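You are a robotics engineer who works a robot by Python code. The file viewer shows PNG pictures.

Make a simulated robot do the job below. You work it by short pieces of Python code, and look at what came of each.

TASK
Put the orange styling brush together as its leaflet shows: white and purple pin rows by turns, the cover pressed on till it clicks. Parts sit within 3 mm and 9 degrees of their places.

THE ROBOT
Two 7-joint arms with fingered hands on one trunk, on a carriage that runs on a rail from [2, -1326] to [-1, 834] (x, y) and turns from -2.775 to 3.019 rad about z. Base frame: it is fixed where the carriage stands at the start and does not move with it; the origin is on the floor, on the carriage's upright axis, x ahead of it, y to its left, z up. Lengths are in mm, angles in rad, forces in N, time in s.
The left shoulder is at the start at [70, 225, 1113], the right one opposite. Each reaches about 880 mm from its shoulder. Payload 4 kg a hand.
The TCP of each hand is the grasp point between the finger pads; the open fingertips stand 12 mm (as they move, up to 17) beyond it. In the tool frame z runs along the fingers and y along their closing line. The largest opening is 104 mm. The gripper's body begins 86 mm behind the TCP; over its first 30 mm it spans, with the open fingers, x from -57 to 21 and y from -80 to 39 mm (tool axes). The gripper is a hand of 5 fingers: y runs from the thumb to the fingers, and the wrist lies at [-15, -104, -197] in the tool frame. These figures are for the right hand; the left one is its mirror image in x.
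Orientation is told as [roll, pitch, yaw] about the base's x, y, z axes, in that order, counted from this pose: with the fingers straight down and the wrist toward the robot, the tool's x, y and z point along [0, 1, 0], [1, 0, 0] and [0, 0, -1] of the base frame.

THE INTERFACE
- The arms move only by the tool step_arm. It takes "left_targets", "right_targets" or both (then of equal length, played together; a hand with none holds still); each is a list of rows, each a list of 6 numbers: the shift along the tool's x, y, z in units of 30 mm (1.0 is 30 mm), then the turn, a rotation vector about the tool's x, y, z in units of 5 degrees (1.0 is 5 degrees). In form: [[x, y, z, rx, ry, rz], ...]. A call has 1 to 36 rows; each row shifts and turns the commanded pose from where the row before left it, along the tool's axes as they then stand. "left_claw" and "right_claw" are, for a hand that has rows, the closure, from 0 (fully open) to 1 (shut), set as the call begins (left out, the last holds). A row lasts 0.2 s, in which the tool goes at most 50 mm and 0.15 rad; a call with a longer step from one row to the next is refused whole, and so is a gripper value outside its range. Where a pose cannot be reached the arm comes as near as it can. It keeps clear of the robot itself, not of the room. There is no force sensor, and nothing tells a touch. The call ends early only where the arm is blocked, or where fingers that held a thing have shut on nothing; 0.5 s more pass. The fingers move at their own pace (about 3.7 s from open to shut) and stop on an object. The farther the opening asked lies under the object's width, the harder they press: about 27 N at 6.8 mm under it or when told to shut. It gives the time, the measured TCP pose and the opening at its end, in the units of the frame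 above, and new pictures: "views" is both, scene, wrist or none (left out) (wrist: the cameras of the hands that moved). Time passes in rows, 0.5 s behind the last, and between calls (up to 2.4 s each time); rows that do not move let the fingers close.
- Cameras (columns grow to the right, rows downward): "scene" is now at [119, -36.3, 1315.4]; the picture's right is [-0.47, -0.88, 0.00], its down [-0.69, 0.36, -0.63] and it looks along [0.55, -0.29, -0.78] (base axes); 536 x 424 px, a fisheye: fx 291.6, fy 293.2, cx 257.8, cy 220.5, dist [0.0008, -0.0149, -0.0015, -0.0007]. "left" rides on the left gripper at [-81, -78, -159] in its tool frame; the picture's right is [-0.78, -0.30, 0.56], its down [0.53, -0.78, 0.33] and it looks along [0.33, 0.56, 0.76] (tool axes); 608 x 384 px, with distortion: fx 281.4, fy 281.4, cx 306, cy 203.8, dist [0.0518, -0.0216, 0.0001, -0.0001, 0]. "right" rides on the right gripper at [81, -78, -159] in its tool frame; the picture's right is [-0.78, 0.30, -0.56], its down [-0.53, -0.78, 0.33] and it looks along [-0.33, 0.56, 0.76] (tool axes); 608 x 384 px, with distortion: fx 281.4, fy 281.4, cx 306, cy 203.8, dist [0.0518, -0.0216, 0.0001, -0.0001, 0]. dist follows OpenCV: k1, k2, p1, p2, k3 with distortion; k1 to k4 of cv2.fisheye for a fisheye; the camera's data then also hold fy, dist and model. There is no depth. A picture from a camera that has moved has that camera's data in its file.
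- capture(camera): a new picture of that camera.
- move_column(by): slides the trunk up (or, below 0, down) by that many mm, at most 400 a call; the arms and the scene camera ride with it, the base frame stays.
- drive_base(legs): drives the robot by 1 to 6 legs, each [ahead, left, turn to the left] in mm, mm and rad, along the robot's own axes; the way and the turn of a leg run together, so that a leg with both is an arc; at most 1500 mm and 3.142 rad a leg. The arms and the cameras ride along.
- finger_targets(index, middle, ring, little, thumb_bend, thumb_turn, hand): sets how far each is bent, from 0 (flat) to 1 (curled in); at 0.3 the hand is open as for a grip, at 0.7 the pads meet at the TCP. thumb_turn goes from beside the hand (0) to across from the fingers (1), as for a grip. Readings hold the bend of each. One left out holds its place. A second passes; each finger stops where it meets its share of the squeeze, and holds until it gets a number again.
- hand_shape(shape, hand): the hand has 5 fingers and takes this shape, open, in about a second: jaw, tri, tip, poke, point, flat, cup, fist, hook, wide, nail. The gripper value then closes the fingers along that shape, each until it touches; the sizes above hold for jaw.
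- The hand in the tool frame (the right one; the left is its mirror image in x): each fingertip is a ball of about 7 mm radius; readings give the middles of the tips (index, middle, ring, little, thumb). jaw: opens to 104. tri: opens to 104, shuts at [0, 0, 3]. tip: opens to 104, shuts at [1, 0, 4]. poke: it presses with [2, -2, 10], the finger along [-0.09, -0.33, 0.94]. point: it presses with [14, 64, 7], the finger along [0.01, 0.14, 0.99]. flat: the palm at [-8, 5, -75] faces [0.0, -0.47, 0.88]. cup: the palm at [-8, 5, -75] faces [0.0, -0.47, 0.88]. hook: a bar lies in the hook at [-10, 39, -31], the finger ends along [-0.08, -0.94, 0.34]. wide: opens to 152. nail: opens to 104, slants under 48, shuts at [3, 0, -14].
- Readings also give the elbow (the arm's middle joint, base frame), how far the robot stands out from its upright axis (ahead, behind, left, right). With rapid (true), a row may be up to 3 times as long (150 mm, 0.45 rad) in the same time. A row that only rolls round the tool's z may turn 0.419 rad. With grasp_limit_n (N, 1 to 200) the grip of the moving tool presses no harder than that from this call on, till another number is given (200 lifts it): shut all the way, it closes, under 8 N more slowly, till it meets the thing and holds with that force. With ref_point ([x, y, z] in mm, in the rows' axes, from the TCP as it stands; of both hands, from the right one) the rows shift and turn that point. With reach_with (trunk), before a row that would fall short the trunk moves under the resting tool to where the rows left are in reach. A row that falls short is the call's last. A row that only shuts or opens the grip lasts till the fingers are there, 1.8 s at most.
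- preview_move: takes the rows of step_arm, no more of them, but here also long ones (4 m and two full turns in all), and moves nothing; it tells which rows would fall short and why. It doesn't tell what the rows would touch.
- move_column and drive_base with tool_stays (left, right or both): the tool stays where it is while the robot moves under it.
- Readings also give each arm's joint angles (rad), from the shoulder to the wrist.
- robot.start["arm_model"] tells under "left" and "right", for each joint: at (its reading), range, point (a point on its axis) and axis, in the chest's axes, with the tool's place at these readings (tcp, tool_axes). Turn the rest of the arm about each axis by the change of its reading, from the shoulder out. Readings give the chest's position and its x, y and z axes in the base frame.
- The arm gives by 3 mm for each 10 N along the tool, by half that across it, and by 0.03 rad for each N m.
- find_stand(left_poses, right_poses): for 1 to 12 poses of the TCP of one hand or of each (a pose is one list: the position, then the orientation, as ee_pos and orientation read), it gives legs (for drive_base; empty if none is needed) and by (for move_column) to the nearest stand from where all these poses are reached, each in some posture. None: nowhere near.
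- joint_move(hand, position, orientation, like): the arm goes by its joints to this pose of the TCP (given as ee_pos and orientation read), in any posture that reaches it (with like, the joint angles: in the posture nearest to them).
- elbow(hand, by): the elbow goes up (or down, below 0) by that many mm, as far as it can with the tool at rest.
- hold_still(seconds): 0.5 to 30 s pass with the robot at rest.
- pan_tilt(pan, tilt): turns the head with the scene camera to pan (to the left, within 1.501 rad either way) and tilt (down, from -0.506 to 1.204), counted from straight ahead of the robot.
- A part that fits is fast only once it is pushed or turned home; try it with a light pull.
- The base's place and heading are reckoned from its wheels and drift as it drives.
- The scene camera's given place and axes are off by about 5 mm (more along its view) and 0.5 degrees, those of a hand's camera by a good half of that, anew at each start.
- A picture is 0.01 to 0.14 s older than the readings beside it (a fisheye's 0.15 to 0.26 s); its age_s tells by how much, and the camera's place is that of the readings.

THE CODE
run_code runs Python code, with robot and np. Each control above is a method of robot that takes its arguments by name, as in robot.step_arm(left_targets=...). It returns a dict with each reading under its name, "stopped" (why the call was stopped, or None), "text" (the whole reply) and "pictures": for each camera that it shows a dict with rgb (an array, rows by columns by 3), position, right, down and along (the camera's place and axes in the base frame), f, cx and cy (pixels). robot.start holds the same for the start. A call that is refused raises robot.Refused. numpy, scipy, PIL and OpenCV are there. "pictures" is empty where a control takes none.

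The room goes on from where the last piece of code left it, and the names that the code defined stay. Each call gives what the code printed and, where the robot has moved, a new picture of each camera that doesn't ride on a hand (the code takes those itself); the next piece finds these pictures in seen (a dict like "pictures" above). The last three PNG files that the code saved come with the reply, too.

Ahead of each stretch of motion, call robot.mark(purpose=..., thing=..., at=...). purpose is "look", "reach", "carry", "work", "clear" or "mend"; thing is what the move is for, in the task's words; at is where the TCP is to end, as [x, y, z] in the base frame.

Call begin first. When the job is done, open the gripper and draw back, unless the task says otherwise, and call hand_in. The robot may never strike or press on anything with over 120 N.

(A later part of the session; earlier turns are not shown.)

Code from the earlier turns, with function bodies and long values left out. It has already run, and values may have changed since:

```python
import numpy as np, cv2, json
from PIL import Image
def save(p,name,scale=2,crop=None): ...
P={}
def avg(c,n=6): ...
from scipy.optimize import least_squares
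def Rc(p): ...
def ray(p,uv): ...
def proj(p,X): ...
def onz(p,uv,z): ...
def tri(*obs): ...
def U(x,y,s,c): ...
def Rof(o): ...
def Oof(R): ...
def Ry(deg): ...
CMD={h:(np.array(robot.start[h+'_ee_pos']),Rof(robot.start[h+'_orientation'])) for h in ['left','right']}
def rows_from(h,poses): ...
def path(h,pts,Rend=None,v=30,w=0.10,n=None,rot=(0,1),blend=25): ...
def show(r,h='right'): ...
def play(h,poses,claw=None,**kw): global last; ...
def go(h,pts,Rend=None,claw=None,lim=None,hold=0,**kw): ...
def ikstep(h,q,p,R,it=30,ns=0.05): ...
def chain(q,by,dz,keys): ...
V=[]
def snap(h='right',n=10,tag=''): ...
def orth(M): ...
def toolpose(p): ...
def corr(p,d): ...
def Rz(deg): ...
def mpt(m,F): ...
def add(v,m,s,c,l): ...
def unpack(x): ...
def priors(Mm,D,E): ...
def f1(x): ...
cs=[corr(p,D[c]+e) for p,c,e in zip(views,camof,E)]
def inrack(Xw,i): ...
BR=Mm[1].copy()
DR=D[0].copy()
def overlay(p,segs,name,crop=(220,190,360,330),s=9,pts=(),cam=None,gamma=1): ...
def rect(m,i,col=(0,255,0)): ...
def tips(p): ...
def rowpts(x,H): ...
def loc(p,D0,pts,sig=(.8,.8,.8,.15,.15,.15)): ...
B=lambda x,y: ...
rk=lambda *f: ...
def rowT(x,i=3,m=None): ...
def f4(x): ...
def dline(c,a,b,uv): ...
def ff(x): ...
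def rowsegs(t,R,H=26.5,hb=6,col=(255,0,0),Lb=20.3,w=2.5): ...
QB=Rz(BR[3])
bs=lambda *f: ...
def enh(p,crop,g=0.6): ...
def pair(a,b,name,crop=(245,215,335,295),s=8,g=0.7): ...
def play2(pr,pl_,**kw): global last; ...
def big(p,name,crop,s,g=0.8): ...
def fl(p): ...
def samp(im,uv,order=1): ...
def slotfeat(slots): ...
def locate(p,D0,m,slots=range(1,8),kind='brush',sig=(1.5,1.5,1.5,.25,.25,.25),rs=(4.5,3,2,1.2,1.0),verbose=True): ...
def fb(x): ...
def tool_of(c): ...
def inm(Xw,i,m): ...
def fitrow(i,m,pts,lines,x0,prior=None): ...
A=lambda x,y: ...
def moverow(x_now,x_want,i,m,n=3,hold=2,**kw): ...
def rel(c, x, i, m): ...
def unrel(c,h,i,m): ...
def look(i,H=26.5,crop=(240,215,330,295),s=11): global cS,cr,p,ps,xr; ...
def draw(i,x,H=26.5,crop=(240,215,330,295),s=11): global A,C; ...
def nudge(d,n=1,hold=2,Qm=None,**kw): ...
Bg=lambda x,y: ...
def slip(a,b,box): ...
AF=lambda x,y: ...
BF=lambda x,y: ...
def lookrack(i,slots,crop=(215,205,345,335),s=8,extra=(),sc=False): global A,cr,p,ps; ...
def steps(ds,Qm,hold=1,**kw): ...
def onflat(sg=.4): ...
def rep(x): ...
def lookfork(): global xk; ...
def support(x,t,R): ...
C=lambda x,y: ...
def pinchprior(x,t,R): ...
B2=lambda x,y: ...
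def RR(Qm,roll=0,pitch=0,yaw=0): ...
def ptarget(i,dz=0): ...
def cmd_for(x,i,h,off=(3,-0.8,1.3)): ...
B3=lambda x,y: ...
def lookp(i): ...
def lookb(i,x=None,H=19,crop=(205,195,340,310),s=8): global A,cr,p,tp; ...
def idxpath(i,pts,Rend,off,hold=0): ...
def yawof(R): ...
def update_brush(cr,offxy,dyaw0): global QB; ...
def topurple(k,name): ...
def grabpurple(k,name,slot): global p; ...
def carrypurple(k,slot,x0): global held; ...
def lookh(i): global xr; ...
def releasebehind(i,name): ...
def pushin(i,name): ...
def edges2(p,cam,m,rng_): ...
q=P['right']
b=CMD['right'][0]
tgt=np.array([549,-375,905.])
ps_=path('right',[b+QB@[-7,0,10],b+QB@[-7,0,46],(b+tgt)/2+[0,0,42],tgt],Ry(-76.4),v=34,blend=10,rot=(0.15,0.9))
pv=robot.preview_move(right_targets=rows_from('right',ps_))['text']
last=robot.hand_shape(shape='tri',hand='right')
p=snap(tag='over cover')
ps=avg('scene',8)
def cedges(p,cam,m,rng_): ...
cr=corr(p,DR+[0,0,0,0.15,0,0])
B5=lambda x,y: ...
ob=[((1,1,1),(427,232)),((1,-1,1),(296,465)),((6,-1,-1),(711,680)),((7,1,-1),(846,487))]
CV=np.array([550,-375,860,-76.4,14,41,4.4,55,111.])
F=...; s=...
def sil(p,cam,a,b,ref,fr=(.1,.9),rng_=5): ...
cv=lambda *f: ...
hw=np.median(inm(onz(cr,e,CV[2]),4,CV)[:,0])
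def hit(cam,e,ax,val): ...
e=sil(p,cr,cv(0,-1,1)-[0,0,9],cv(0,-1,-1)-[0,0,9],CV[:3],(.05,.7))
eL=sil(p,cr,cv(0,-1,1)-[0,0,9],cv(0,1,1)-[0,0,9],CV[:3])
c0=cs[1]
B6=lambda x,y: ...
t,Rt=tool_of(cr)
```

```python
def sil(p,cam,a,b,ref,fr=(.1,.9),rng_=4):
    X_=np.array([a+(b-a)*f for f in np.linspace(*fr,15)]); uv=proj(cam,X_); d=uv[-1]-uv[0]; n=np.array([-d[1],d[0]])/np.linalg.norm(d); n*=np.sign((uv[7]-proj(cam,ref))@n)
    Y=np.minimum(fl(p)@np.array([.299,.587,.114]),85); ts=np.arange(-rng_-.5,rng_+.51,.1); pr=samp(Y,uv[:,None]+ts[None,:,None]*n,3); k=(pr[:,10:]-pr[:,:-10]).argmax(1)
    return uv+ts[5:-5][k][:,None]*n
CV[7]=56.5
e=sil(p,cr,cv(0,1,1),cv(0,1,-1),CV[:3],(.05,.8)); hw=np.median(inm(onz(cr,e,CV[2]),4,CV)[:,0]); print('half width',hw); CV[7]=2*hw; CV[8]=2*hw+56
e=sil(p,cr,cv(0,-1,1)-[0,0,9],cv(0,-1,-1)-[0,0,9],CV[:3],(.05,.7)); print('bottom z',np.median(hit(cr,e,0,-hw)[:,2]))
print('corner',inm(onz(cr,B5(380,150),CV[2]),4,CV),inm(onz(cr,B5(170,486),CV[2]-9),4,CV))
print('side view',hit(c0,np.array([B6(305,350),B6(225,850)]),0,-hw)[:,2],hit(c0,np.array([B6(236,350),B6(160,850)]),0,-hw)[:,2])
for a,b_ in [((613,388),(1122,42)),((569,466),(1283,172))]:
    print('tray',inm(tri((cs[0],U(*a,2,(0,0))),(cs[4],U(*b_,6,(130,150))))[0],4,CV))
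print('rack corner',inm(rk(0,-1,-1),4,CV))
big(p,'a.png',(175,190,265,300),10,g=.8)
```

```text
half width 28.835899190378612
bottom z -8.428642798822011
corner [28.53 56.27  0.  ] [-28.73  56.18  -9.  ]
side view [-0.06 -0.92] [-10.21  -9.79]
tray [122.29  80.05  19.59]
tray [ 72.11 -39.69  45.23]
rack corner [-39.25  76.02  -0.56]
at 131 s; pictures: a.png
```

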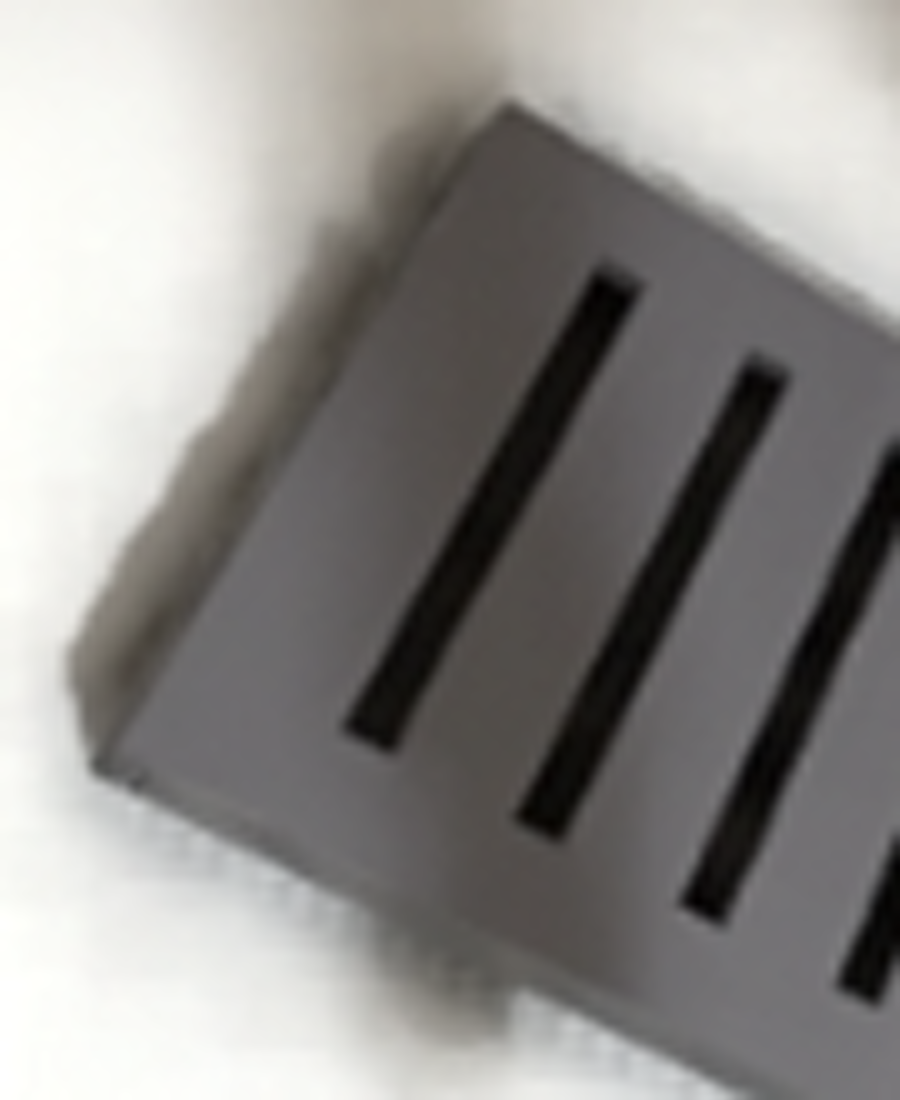

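```python
CV[7:9]=57,112.6; QC=Rz(CV[3])
print('tray side',inm(onz(cs[0],[U(613,388,2,(0,0)),U(569,466,2,(0,0))],882),4,CV))
r=nudge([0.1,1.8,-38.5],n=5,hold=1,Qm=QC,claw=0.33)
def loccover(p,c0_):
    x=np.zeros(6)
    for rr in(2.6,2,1.2,1):
        F,e,n=cedges(p,corr(c0_,x),CV,rr); k=F[:,0]<=5; F,e,n=F[k],e[k],n[k]; Xw=mpt(CV,F)
        s=least_squares(lambda x:np.r_[((proj(corr(c0_,x),Xw)-e)*n).sum(1)/.4,x/[1.5,1.5,1.5,.25,.25,.25]],x,loss='soft_l1',f_scale=.7); x=s.x
    print('cover fit',len(F),np.median(np.abs(s.fun[:-6]))*.4,x); return corr(c0_,x)
def lookcover():
    global p,cr
    p=snap(); cr=loccover(p,corr(p,DR+[0,0,0,.15,0,0])); t,Rt=tool_of(cr)
    print('tool',inm(t,4,CV),'tool-cmd',t-CMD['right'][0],'tips',inm(np.array(last['right_fingertips'])[[0,1,4]]@Rt.T+t,4,CV).ravel())
    overlay(p,sum([rect(CV,i) for i in range(8)],[]),'a.png',crop=(185,160,385,340),cam=cr,s=5,gamma=.6)
lookcover()
```

```text
tray side [[122.09  77.83  20.41]
 [ 83.63 -24.3   20.41]]
right t 134.5 stop None pos [550.0, -375.3, 865.5] ori [ -0.06   0.23 -76.38] err [-0.77 -0.63 -1.  ] gap 71.5 tips [7.8, 42.0, 3.6] [-0.1, -41.9, 3.5]
cover fit 168 0.09308029436956572 [ 0.22 -0.85 -0.01  0.    0.04  0.06]
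tool [-1.12 -0.01  6.68] tool-cmd [0.41 0.29 1.77] tips [ 40.88   7.73   2.99  39.96  -8.77   2.35 -43.03  -0.08   3.24]
at 135 s; pictures: scene, a.png
```

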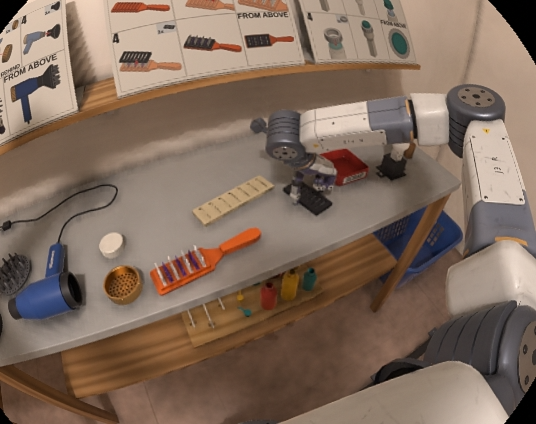

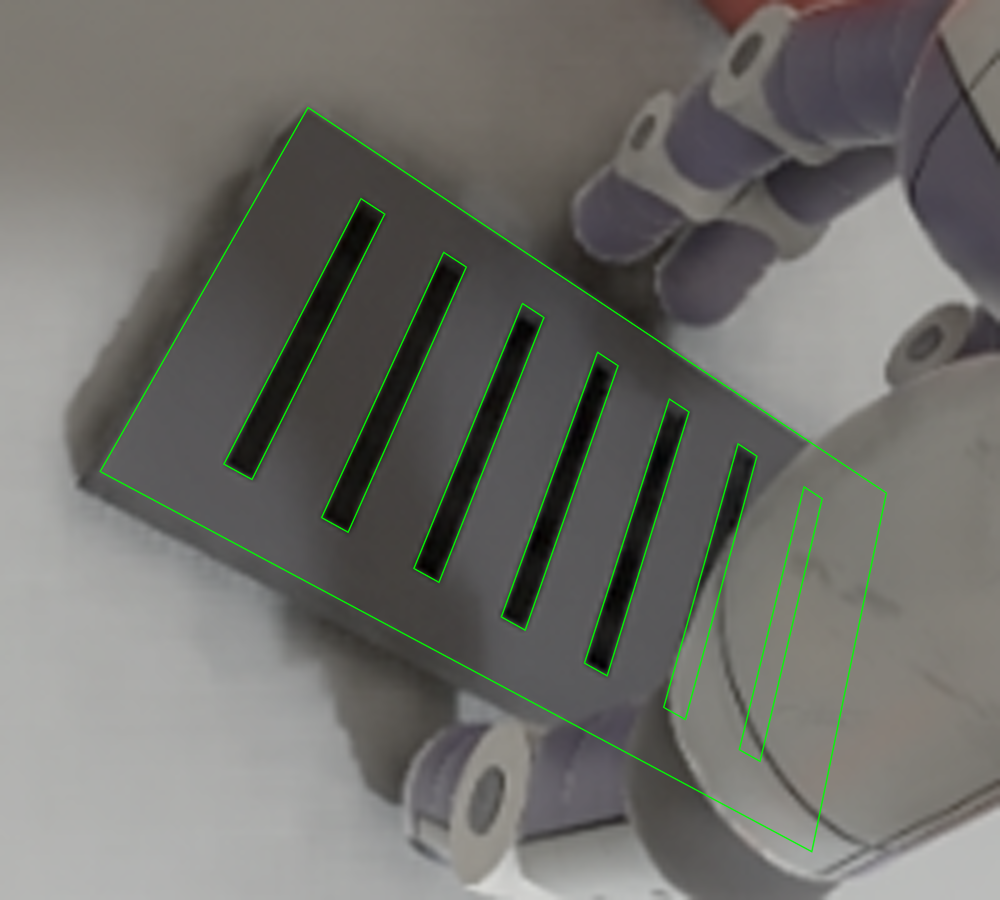

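```python
r=nudge([0,0.8,-3.2],n=1,hold=1,Qm=QC); lookcover()
```

```text
right t 135.2 stop None pos [550.5, -375.1, 863.5] ori [ -0.06   0.23 -76.38] err [-1.05 -0.62  0.2 ] gap 72.7 tips [7.8, 42.0, 3.6] [0.6, -43.6, 4.0]
cover fit 170 0.09816254968184823 [ 0.07 -1.16  0.36  0.01  0.14 -0.06]
tool [-0.74  1.27  3.55] tool-cmd [0.97 0.03 1.84] tips [ 41.27   8.98  -0.17  41.74  -7.43  -0.42 -44.34   1.95  -0.35]
at 135 s; pictures: scene, a.png
```

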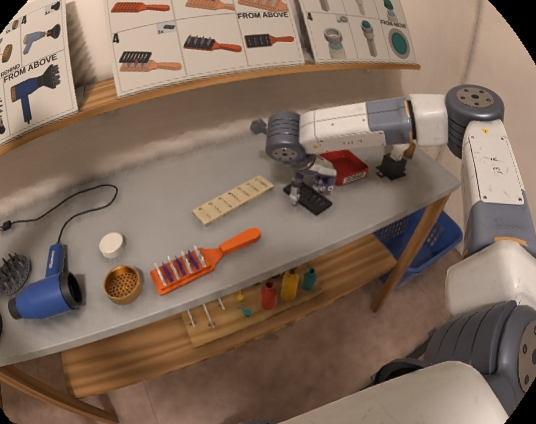

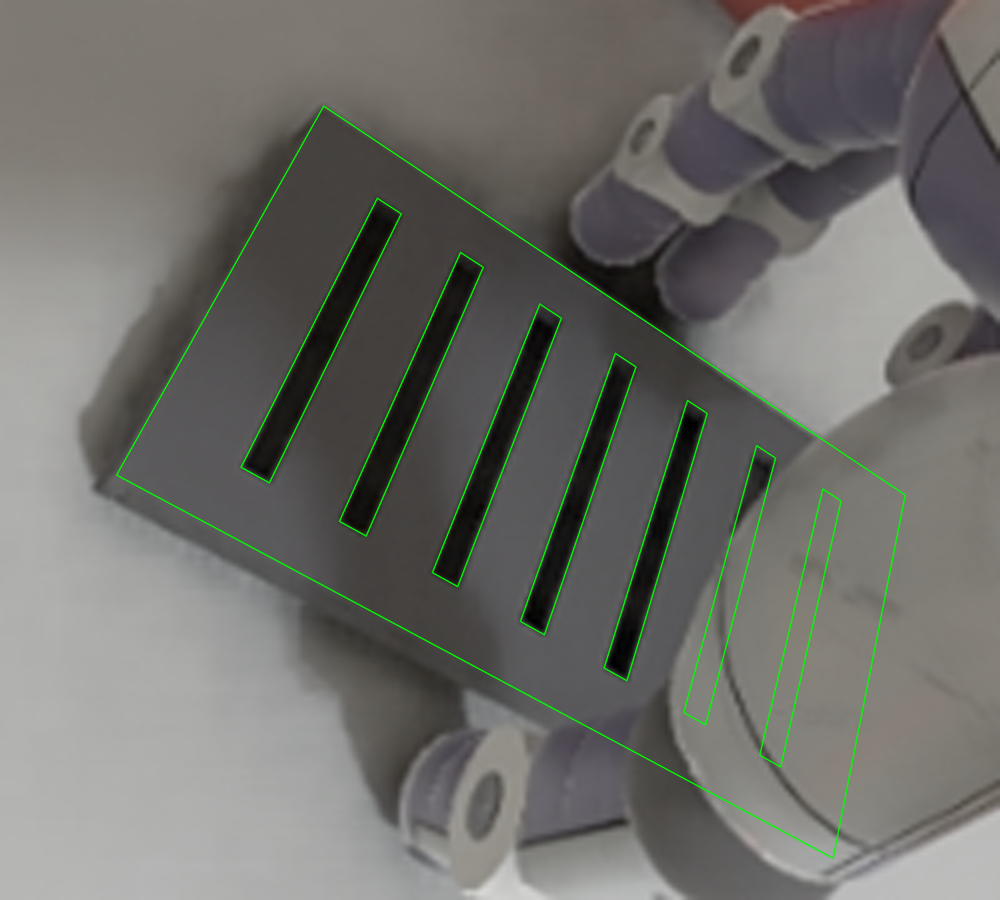

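```python
r=steps([(0,0,-0.9)],QC,hold=1,claw=0.56,grasp_limit_n=10); lookcover(); print(last['right_fingertips'])
```

```text
right t 136.7 stop None pos [550.7, -374.9, 862.7] ori [ -0.06   0.11 -76.38] err [-0.85 -0.42  0.3 ] gap 50.5 tips [7.9, 30.7, 3.7] [-0.1, -36.6, 2.9]
cover fit 169 0.09551042249993445 [ 0.97 -0.57  1.42  0.23 -0.01 -0.22]
tool [2.22 0.93 2.67] tool-cmd [ 1.34 -2.93  1.86] tips [ 32.89   8.97  -1.01  31.97  -7.53  -1.07 -34.37   0.63  -0.27]
[[7.9, 30.7, 3.7], [-8.6, 29.7, 3.8], [-25.6, -6.6, -62.1], [-35.3, -7.5, -68.1], [-0.1, -36.6, 2.9]]
at 137 s; pictures: scene, a.png
```

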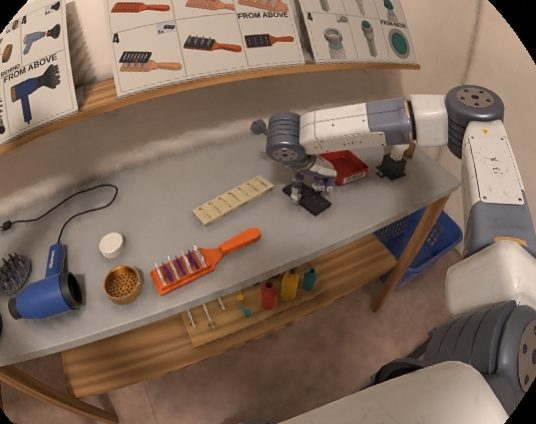

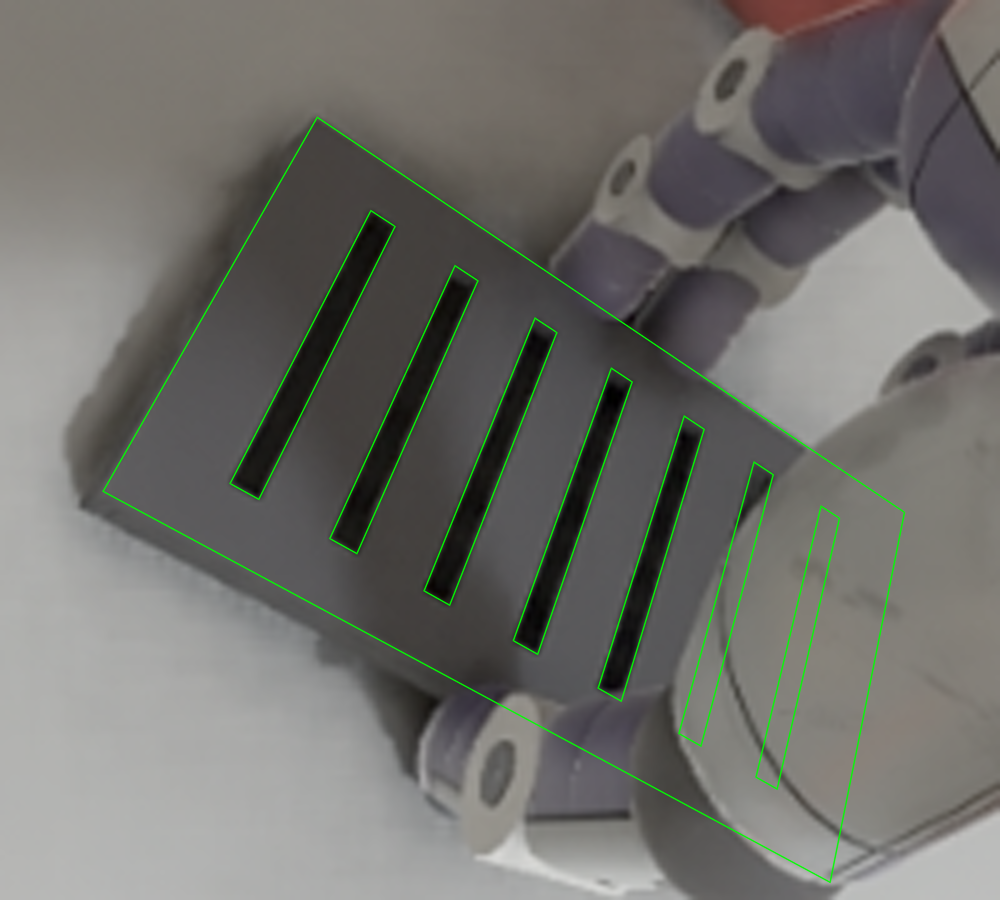

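```python
def relcover(c): return Rc(c).T@(CV[:3]-c['position']),Rc(c).T@Rz(CV[3])
def camfrom(p,h):
    q=dict(p); Rcam=Rz(CV[3])@h[1].T; q['position']=CV[:3]-Rcam@h[0]; q['right'],q['down'],q['along']=Rcam.T; return q
def loccover(p,c0_,sig=(3,3,3,1.5,1.5,1.5),rs=(2.6,2,1.2,1),smax=5):
    h=relcover(c0_); x=np.zeros(6)
    cam=lambda x:camfrom(p,(h[0]+h[1]@x[:3],h[1]@cv2.Rodrigues(np.radians(x[3:]))[0]))
    for rr in rs:
        F,e,n=cedges(p,cam(x),CV,rr); k=F[:,0]<=smax; F,e,n=F[k],e[k],n[k]; Xw=mpt(CV,F)
        s=least_squares(lambda x:np.r_[((proj(cam(x),Xw)-e)*n).sum(1)/.4,x/sig],x,loss='soft_l1',f_scale=.7); x=s.x
    print('cover fit',len(F),np.round(np.median(np.abs(s.fun[:-6]))*.4,2),'moved in hand',x); return cam(x)
cc=loccover(p,cr); hc=relcover(cc); hc0=hc
robot.mark(purpose="carry", thing="cover", at=(BR[:3]+[3,0,5]).tolist())
r=nudge([0,0,5],n=1,hold=1,Qm=QC)
p=snap(); cc=loccover(p,camfrom(p,hc)); hc=relcover(cc)
overlay(p,sum([rect(CV,i) for i in range(8)],[]),'a.png',crop=(185,160,385,340),cam=cc,s=5,gamma=.6)
```

```text
cover fit 169 0.1 moved in hand [ 0.02 -0.02 -0.04 -0.08 -0.02 -0.03]
right t 137.3 stop None pos [551.0, -375.5, 867.8] ori [ -0.06   0.23 -76.38] err [-0.55 -1.02  0.4 ] gap 50.0 tips [8.3, 30.5, 4.4] [-0.1, -36.6, 2.9]
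cover fit 119 0.11 moved in hand [-0.12 -0.07  0.47  2.86  0.52 -0.49]
at 137 s; pictures: scene, a.png
```

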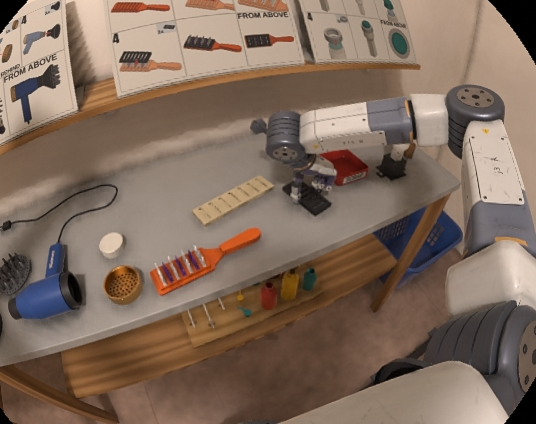

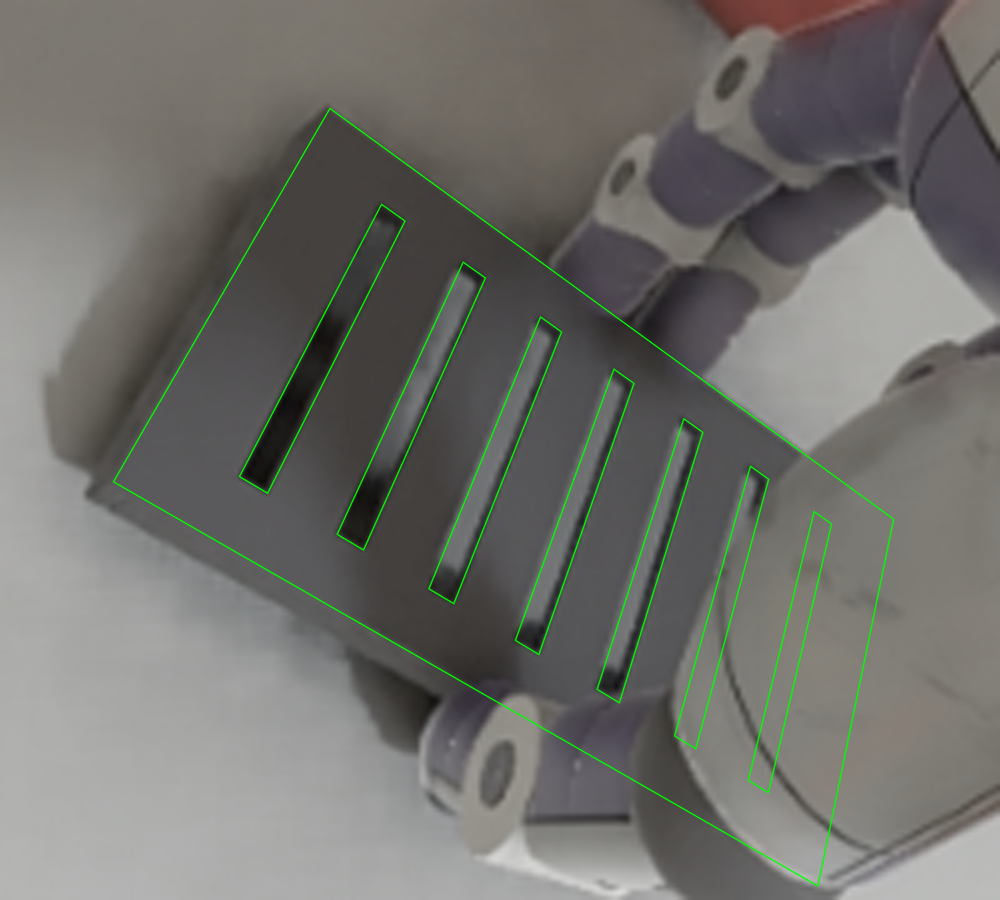

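```python
p=snap(); save(p,'a.png') if False else None
Image.fromarray(cv2.resize(p['rgb'],None,fx=2,fy=2,interpolation=cv2.INTER_CUBIC)).save('a.png')
big(p,'b.png',(190,170,420,350),5,0.6)
s_=avg('scene',8); Image.fromarray(cv2.resize(s_['rgb'],None,fx=2,fy=2,interpolation=cv2.INTER_CUBIC)).save('c.png')
print({k:v for k,v in last.items() if k not in('pictures',)}['text'])
Rend=Ry(BR[3])
ps=path('right',[CMD['right'][0]+[0,0,65],[BR[0],BR[1],BR[2]+62]],Rend,v=22,w=0.08,rot=(0.1,0.95))
print(len(ps)); r=robot.preview_move(right_targets=rows_from('right',ps)); print(r['text'])
```

```text
clock: 137.3
left_ee_pos: [540.4, 199.8, 1189.4]
left_orientation: [0.0, -0.001, 0.002]
left_finger_gap: 103.7
left_shape: jaw
left_bend: [0.3, 0.3, 0.3, 0.3, 0.3, 0.97]
left_fingertips: [[-6.1, 58.5, 3.0], [11.6, 59.5, 4.2], [27.9, 60.5, -0.2], [43.8, 57.1, -18.8], [0.5, -58.9, 2.2]]
left_joint angles: [1.916, 0.766, -1.161, 1.733, 1.386, -1.798, 0.901]
left_elbow: [313.2, 446.7, 1208.5]
right_ee_pos: [551.0, -375.5, 867.8]
right_orientation: [-0.001, 0.004, -1.333]
right_finger_gap: 50.0
right_shape: tri
right_bend: [0.52, 0.52, 1.0, 1.0, 0.5, 1.0]
right_fingertips: [[8.3, 30.5, 4.4], [-8.6, 29.7, 3.8], [-24.6, -5.6, -64.4], [-36.5, -5.1, -70.1], [-0.1, -36.6, 2.9]]
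right_joint angles: [1.927, 0.88, -2.199, 1.777, -1.943, 1.567, -0.909]
right_elbow: [289.8, -475.8, 1179.4]
right joints allow a turn about the tool's z of: [4.363, -1.571]
trunk travel left (down, up): [-608.0, 332.0]
robot x, y, heading: [1.9, -0.6, 0.003]
stands out: [616.0, 228.0, 1054.0, 1546.0]
chest position: [0.5, 0.8, 1112.7]
chest axes: [[1.0, 0.0, 0.0001], [0.0, 1.0, 0.0], [-0.0001, 0.0, 1.0]]
head pan, tilt: [-0.452, 0.798]
31
every row is in reach
right fingertips at the last pose, as now bent (base frame): [[503.0, -30.0, 922.0], [504.0, -46.0, 922.0], [471.0, -67.0, 991.0], [472.0, -79.0, 996.0], [436.0, -46.0, 923.0]]
at 137 s; pictures: scene, a.png, b.png, c.png
```

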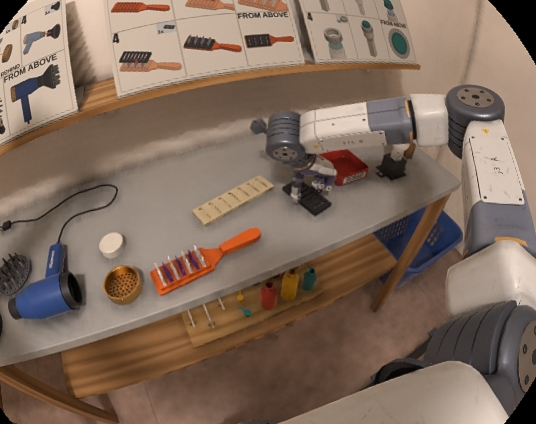

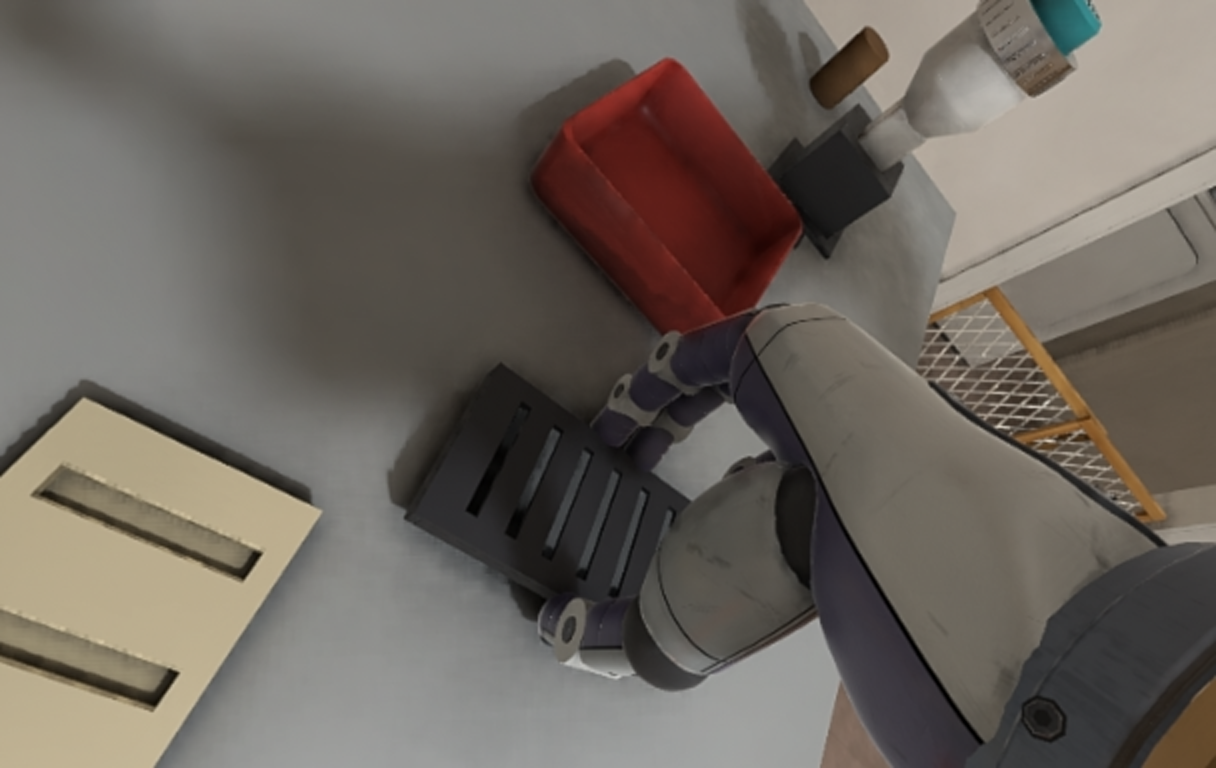

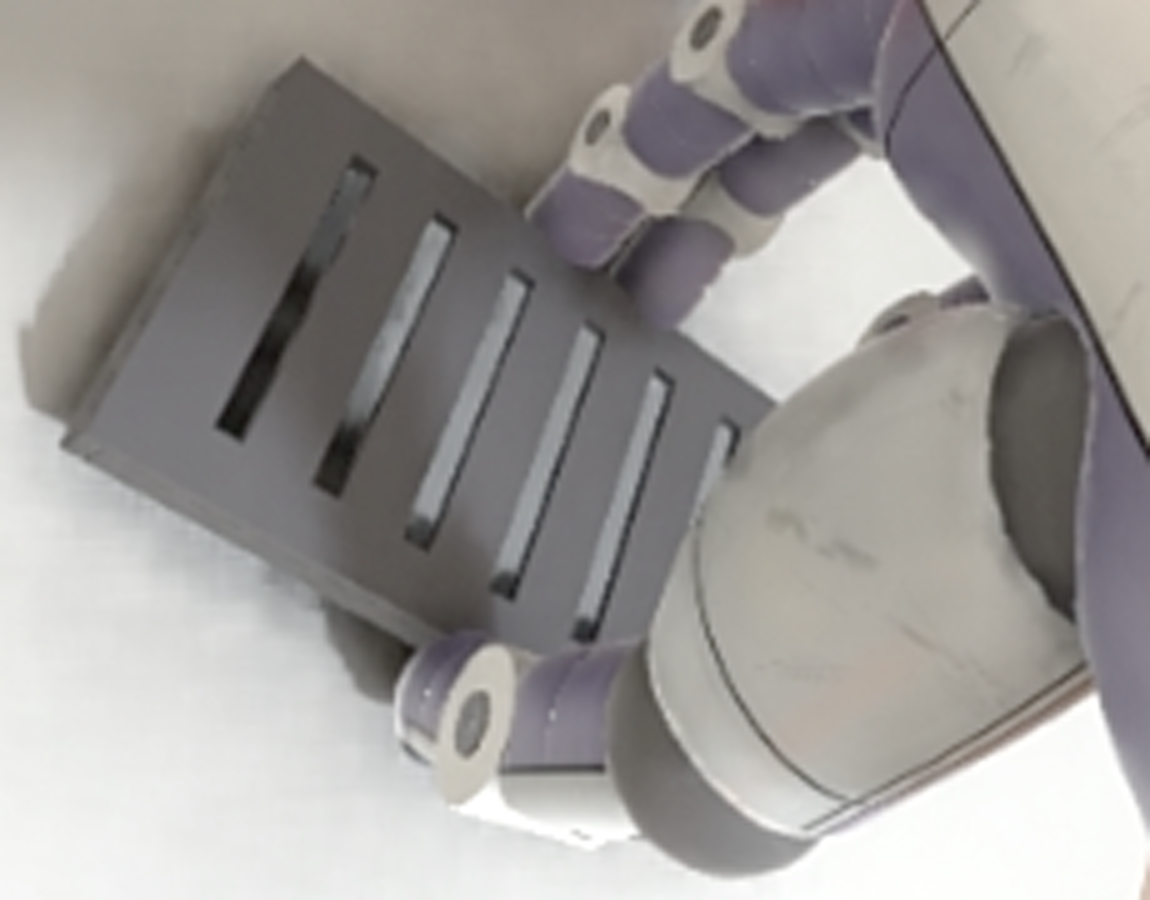

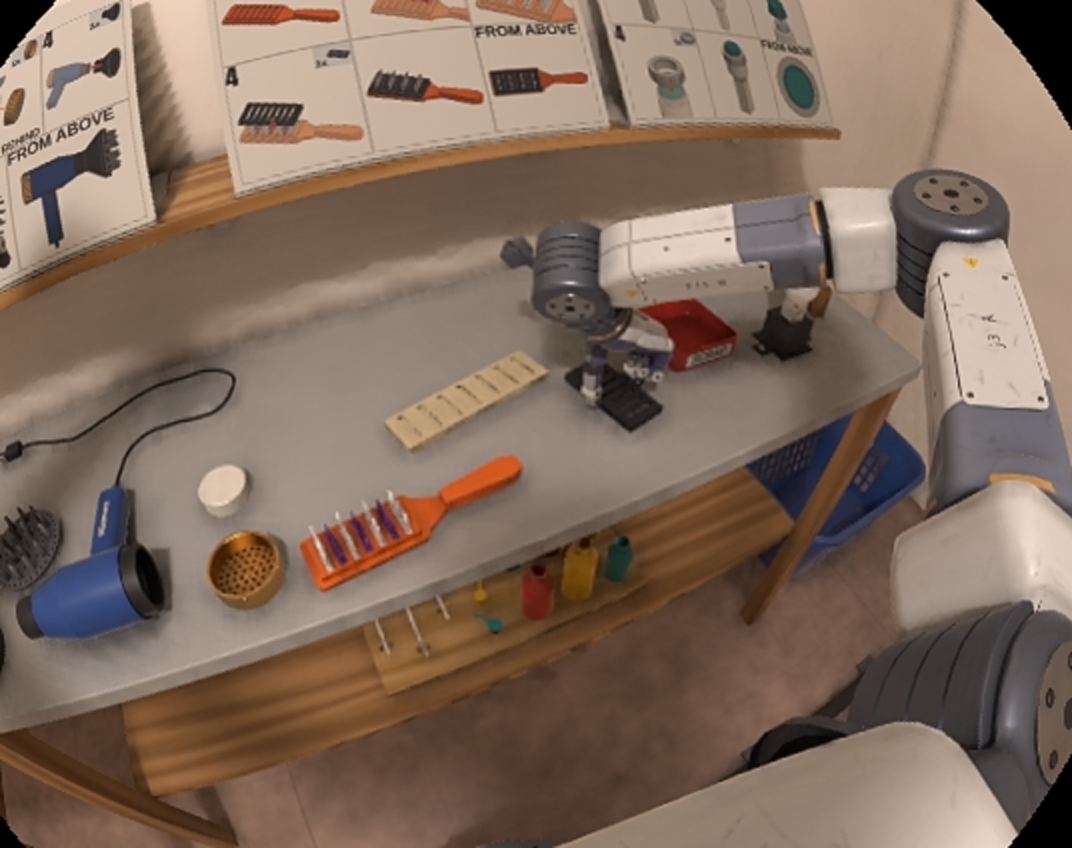

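```python
robot.mark(purpose="carry",thing="cover",at=[float(BR[0]),float(BR[1]),float(BR[2]+6)])
pA=p
go('right',[CMD['right'][0]+[0,0,14]],n=3,hold=1)
p=snap(); c=loccover(p,camfrom(p,hc0),smax=6)
overlay(p,sum([rect(CV,i) for i in range(0,7)],[]),'a.png',crop=(190,170,370,320),s=7,cam=c,gamma=0.6)
big(p,'b.png',(190,170,420,350),5,0.6)
print(last['right_fingertips'])
```

```text
right t 138.4 stop None pos [551.1, -373.9, 882.4] ori [ -0.06   0.23 -76.38] err [-0.45  0.58  1.  ] gap 50.0 tips [8.3, 30.5, 4.4] [-0.1, -36.6, 2.9]
cover fit 132 0.11 moved in hand [ 0.27 -0.47 -0.3   2.77  0.1  -0.43]
[[8.3, 30.5, 4.4], [-8.6, 29.7, 3.8], [-24.3, -3.9, -66.4], [-36.5, -5.1, -70.1], [-0.1, -36.6, 2.9]]
at 138 s; pictures: scene, a.png, b.png
```

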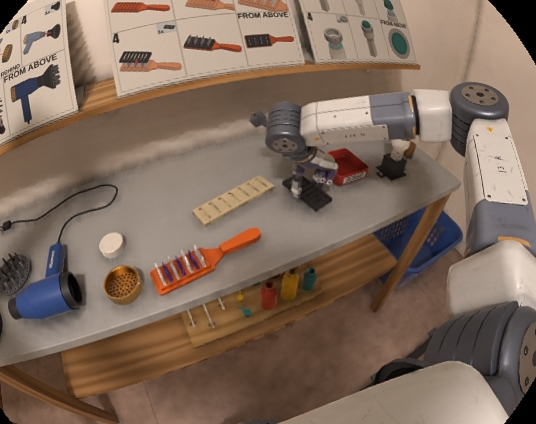

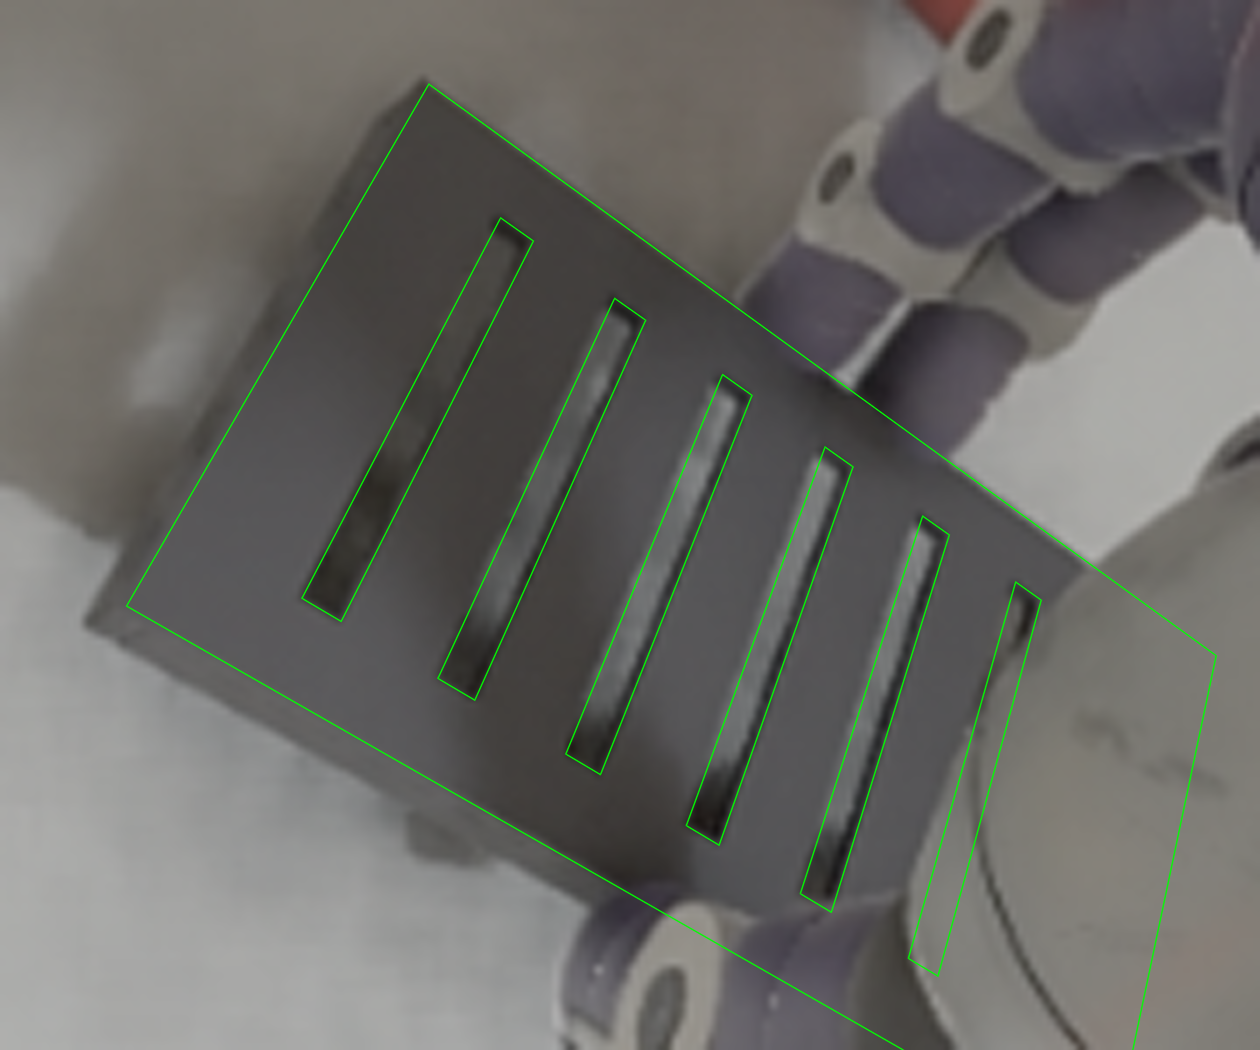

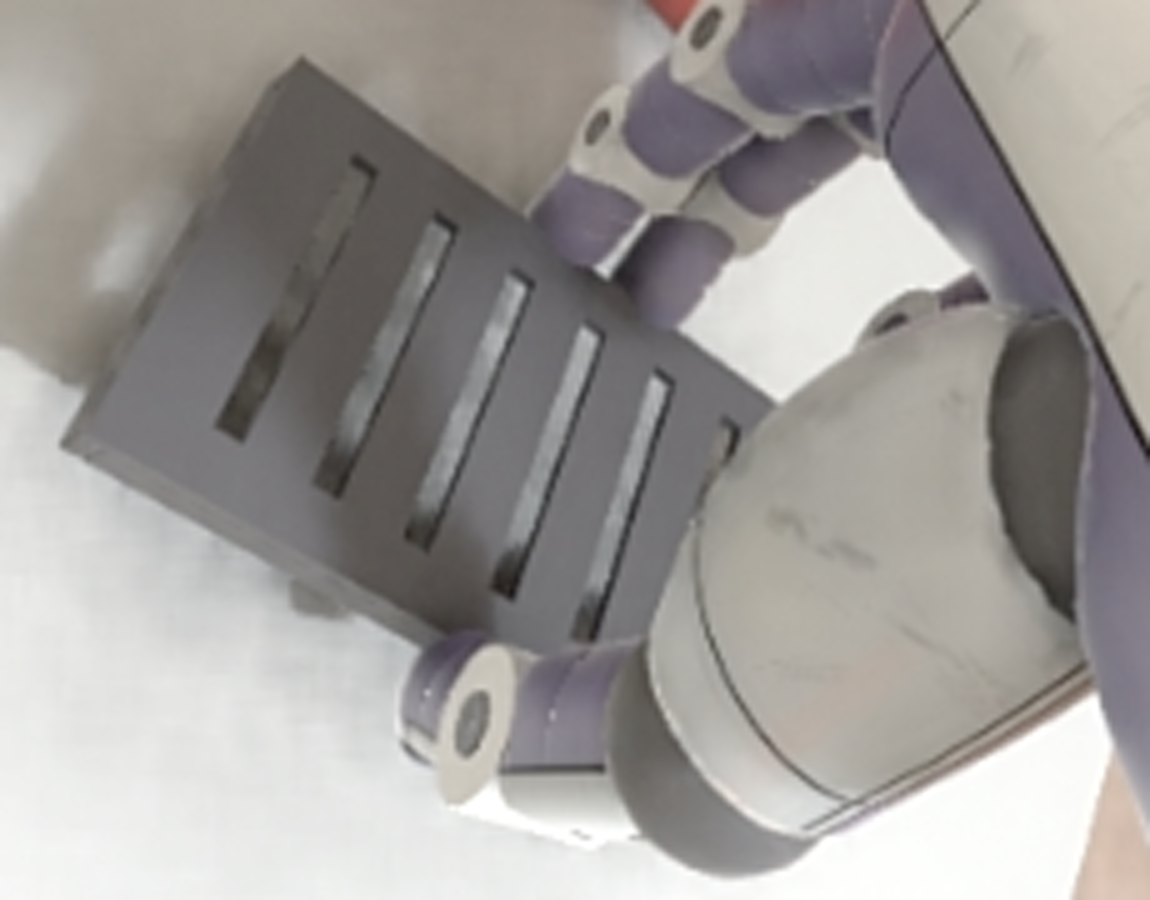

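```python
hc=relcover(c)
def cover_in_tool(c):
    t,Rt=tool_of(c); return Rt.T@(CV[:3]-t), Rt.T@Rz(CV[3])
ct=cover_in_tool(c); print(ct)
def tool_for(ct,pos,Rcov): 
    Rt=Rcov@ct[1].T; return pos-Rt@ct[0],Rt
tp,Rend=tool_for(ct,BR[:3]+[0,0,55],QB); print(tp,np.degrees(Oof(Rend)))
p0=CMD['right'][0]
ps=path('right',[[p0[0]-8,p0[1]+35,tp[2]+6],[tp[0]+14,tp[1]-60,tp[2]+6],tp],Rend,v=22,w=0.08,rot=(0.06,0.85))
print(len(ps)); r=robot.preview_move(right_targets=rows_from('right',ps)); print(r['text'])
if 'every row is in reach' in r['text']:
    play('right',ps+[ps[-1]]*2)
    p=snap(); c=camfrom(p,hc)
    overlay(p,sum([rect(CV,i) for i in range(0,7)],[]),'a.png',crop=(170,170,370,340),s=6,cam=c,gamma=0.6)
    overlay(p,sum([rect(BR,i) for i in range(0,8)],[]),'b.png',crop=(170,170,370,340),s=6,gamma=0.8)
    Image.fromarray(cv2.resize(p['rgb'],None,fx=2,fy=2,interpolation=cv2.INTER_CUBIC)).save('c.png')
```

```text
(array([-1.4 , -1.95,  3.02]), array([[-0.01,  1.  , -0.05],
       [ 1.  ,  0.01,  0.  ],
       [ 0.  , -0.05, -1.  ]]))
[474.89 -39.9  922.23] [-2.85 -0.12  8.1 ]
33
every row is in reach
right fingertips at the last pose, as now bent (base frame): [[504.0, -28.0, 918.0], [506.0, -44.0, 919.0], [474.0, -62.0, 990.0], [473.0, -74.0, 994.0], [438.0, -45.0, 920.0]]
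right t 145.7 stop None pos [474.6, -38.8, 924.0] ori [-2.81 -0.17  7.96] err [-0.29  1.1   1.77] gap 50.5 tips [9.3, 30.2, 4.7] [-0.1, -36.6, 2.9]
at 146 s; pictures: scene, a.png, b.png, c.png
```

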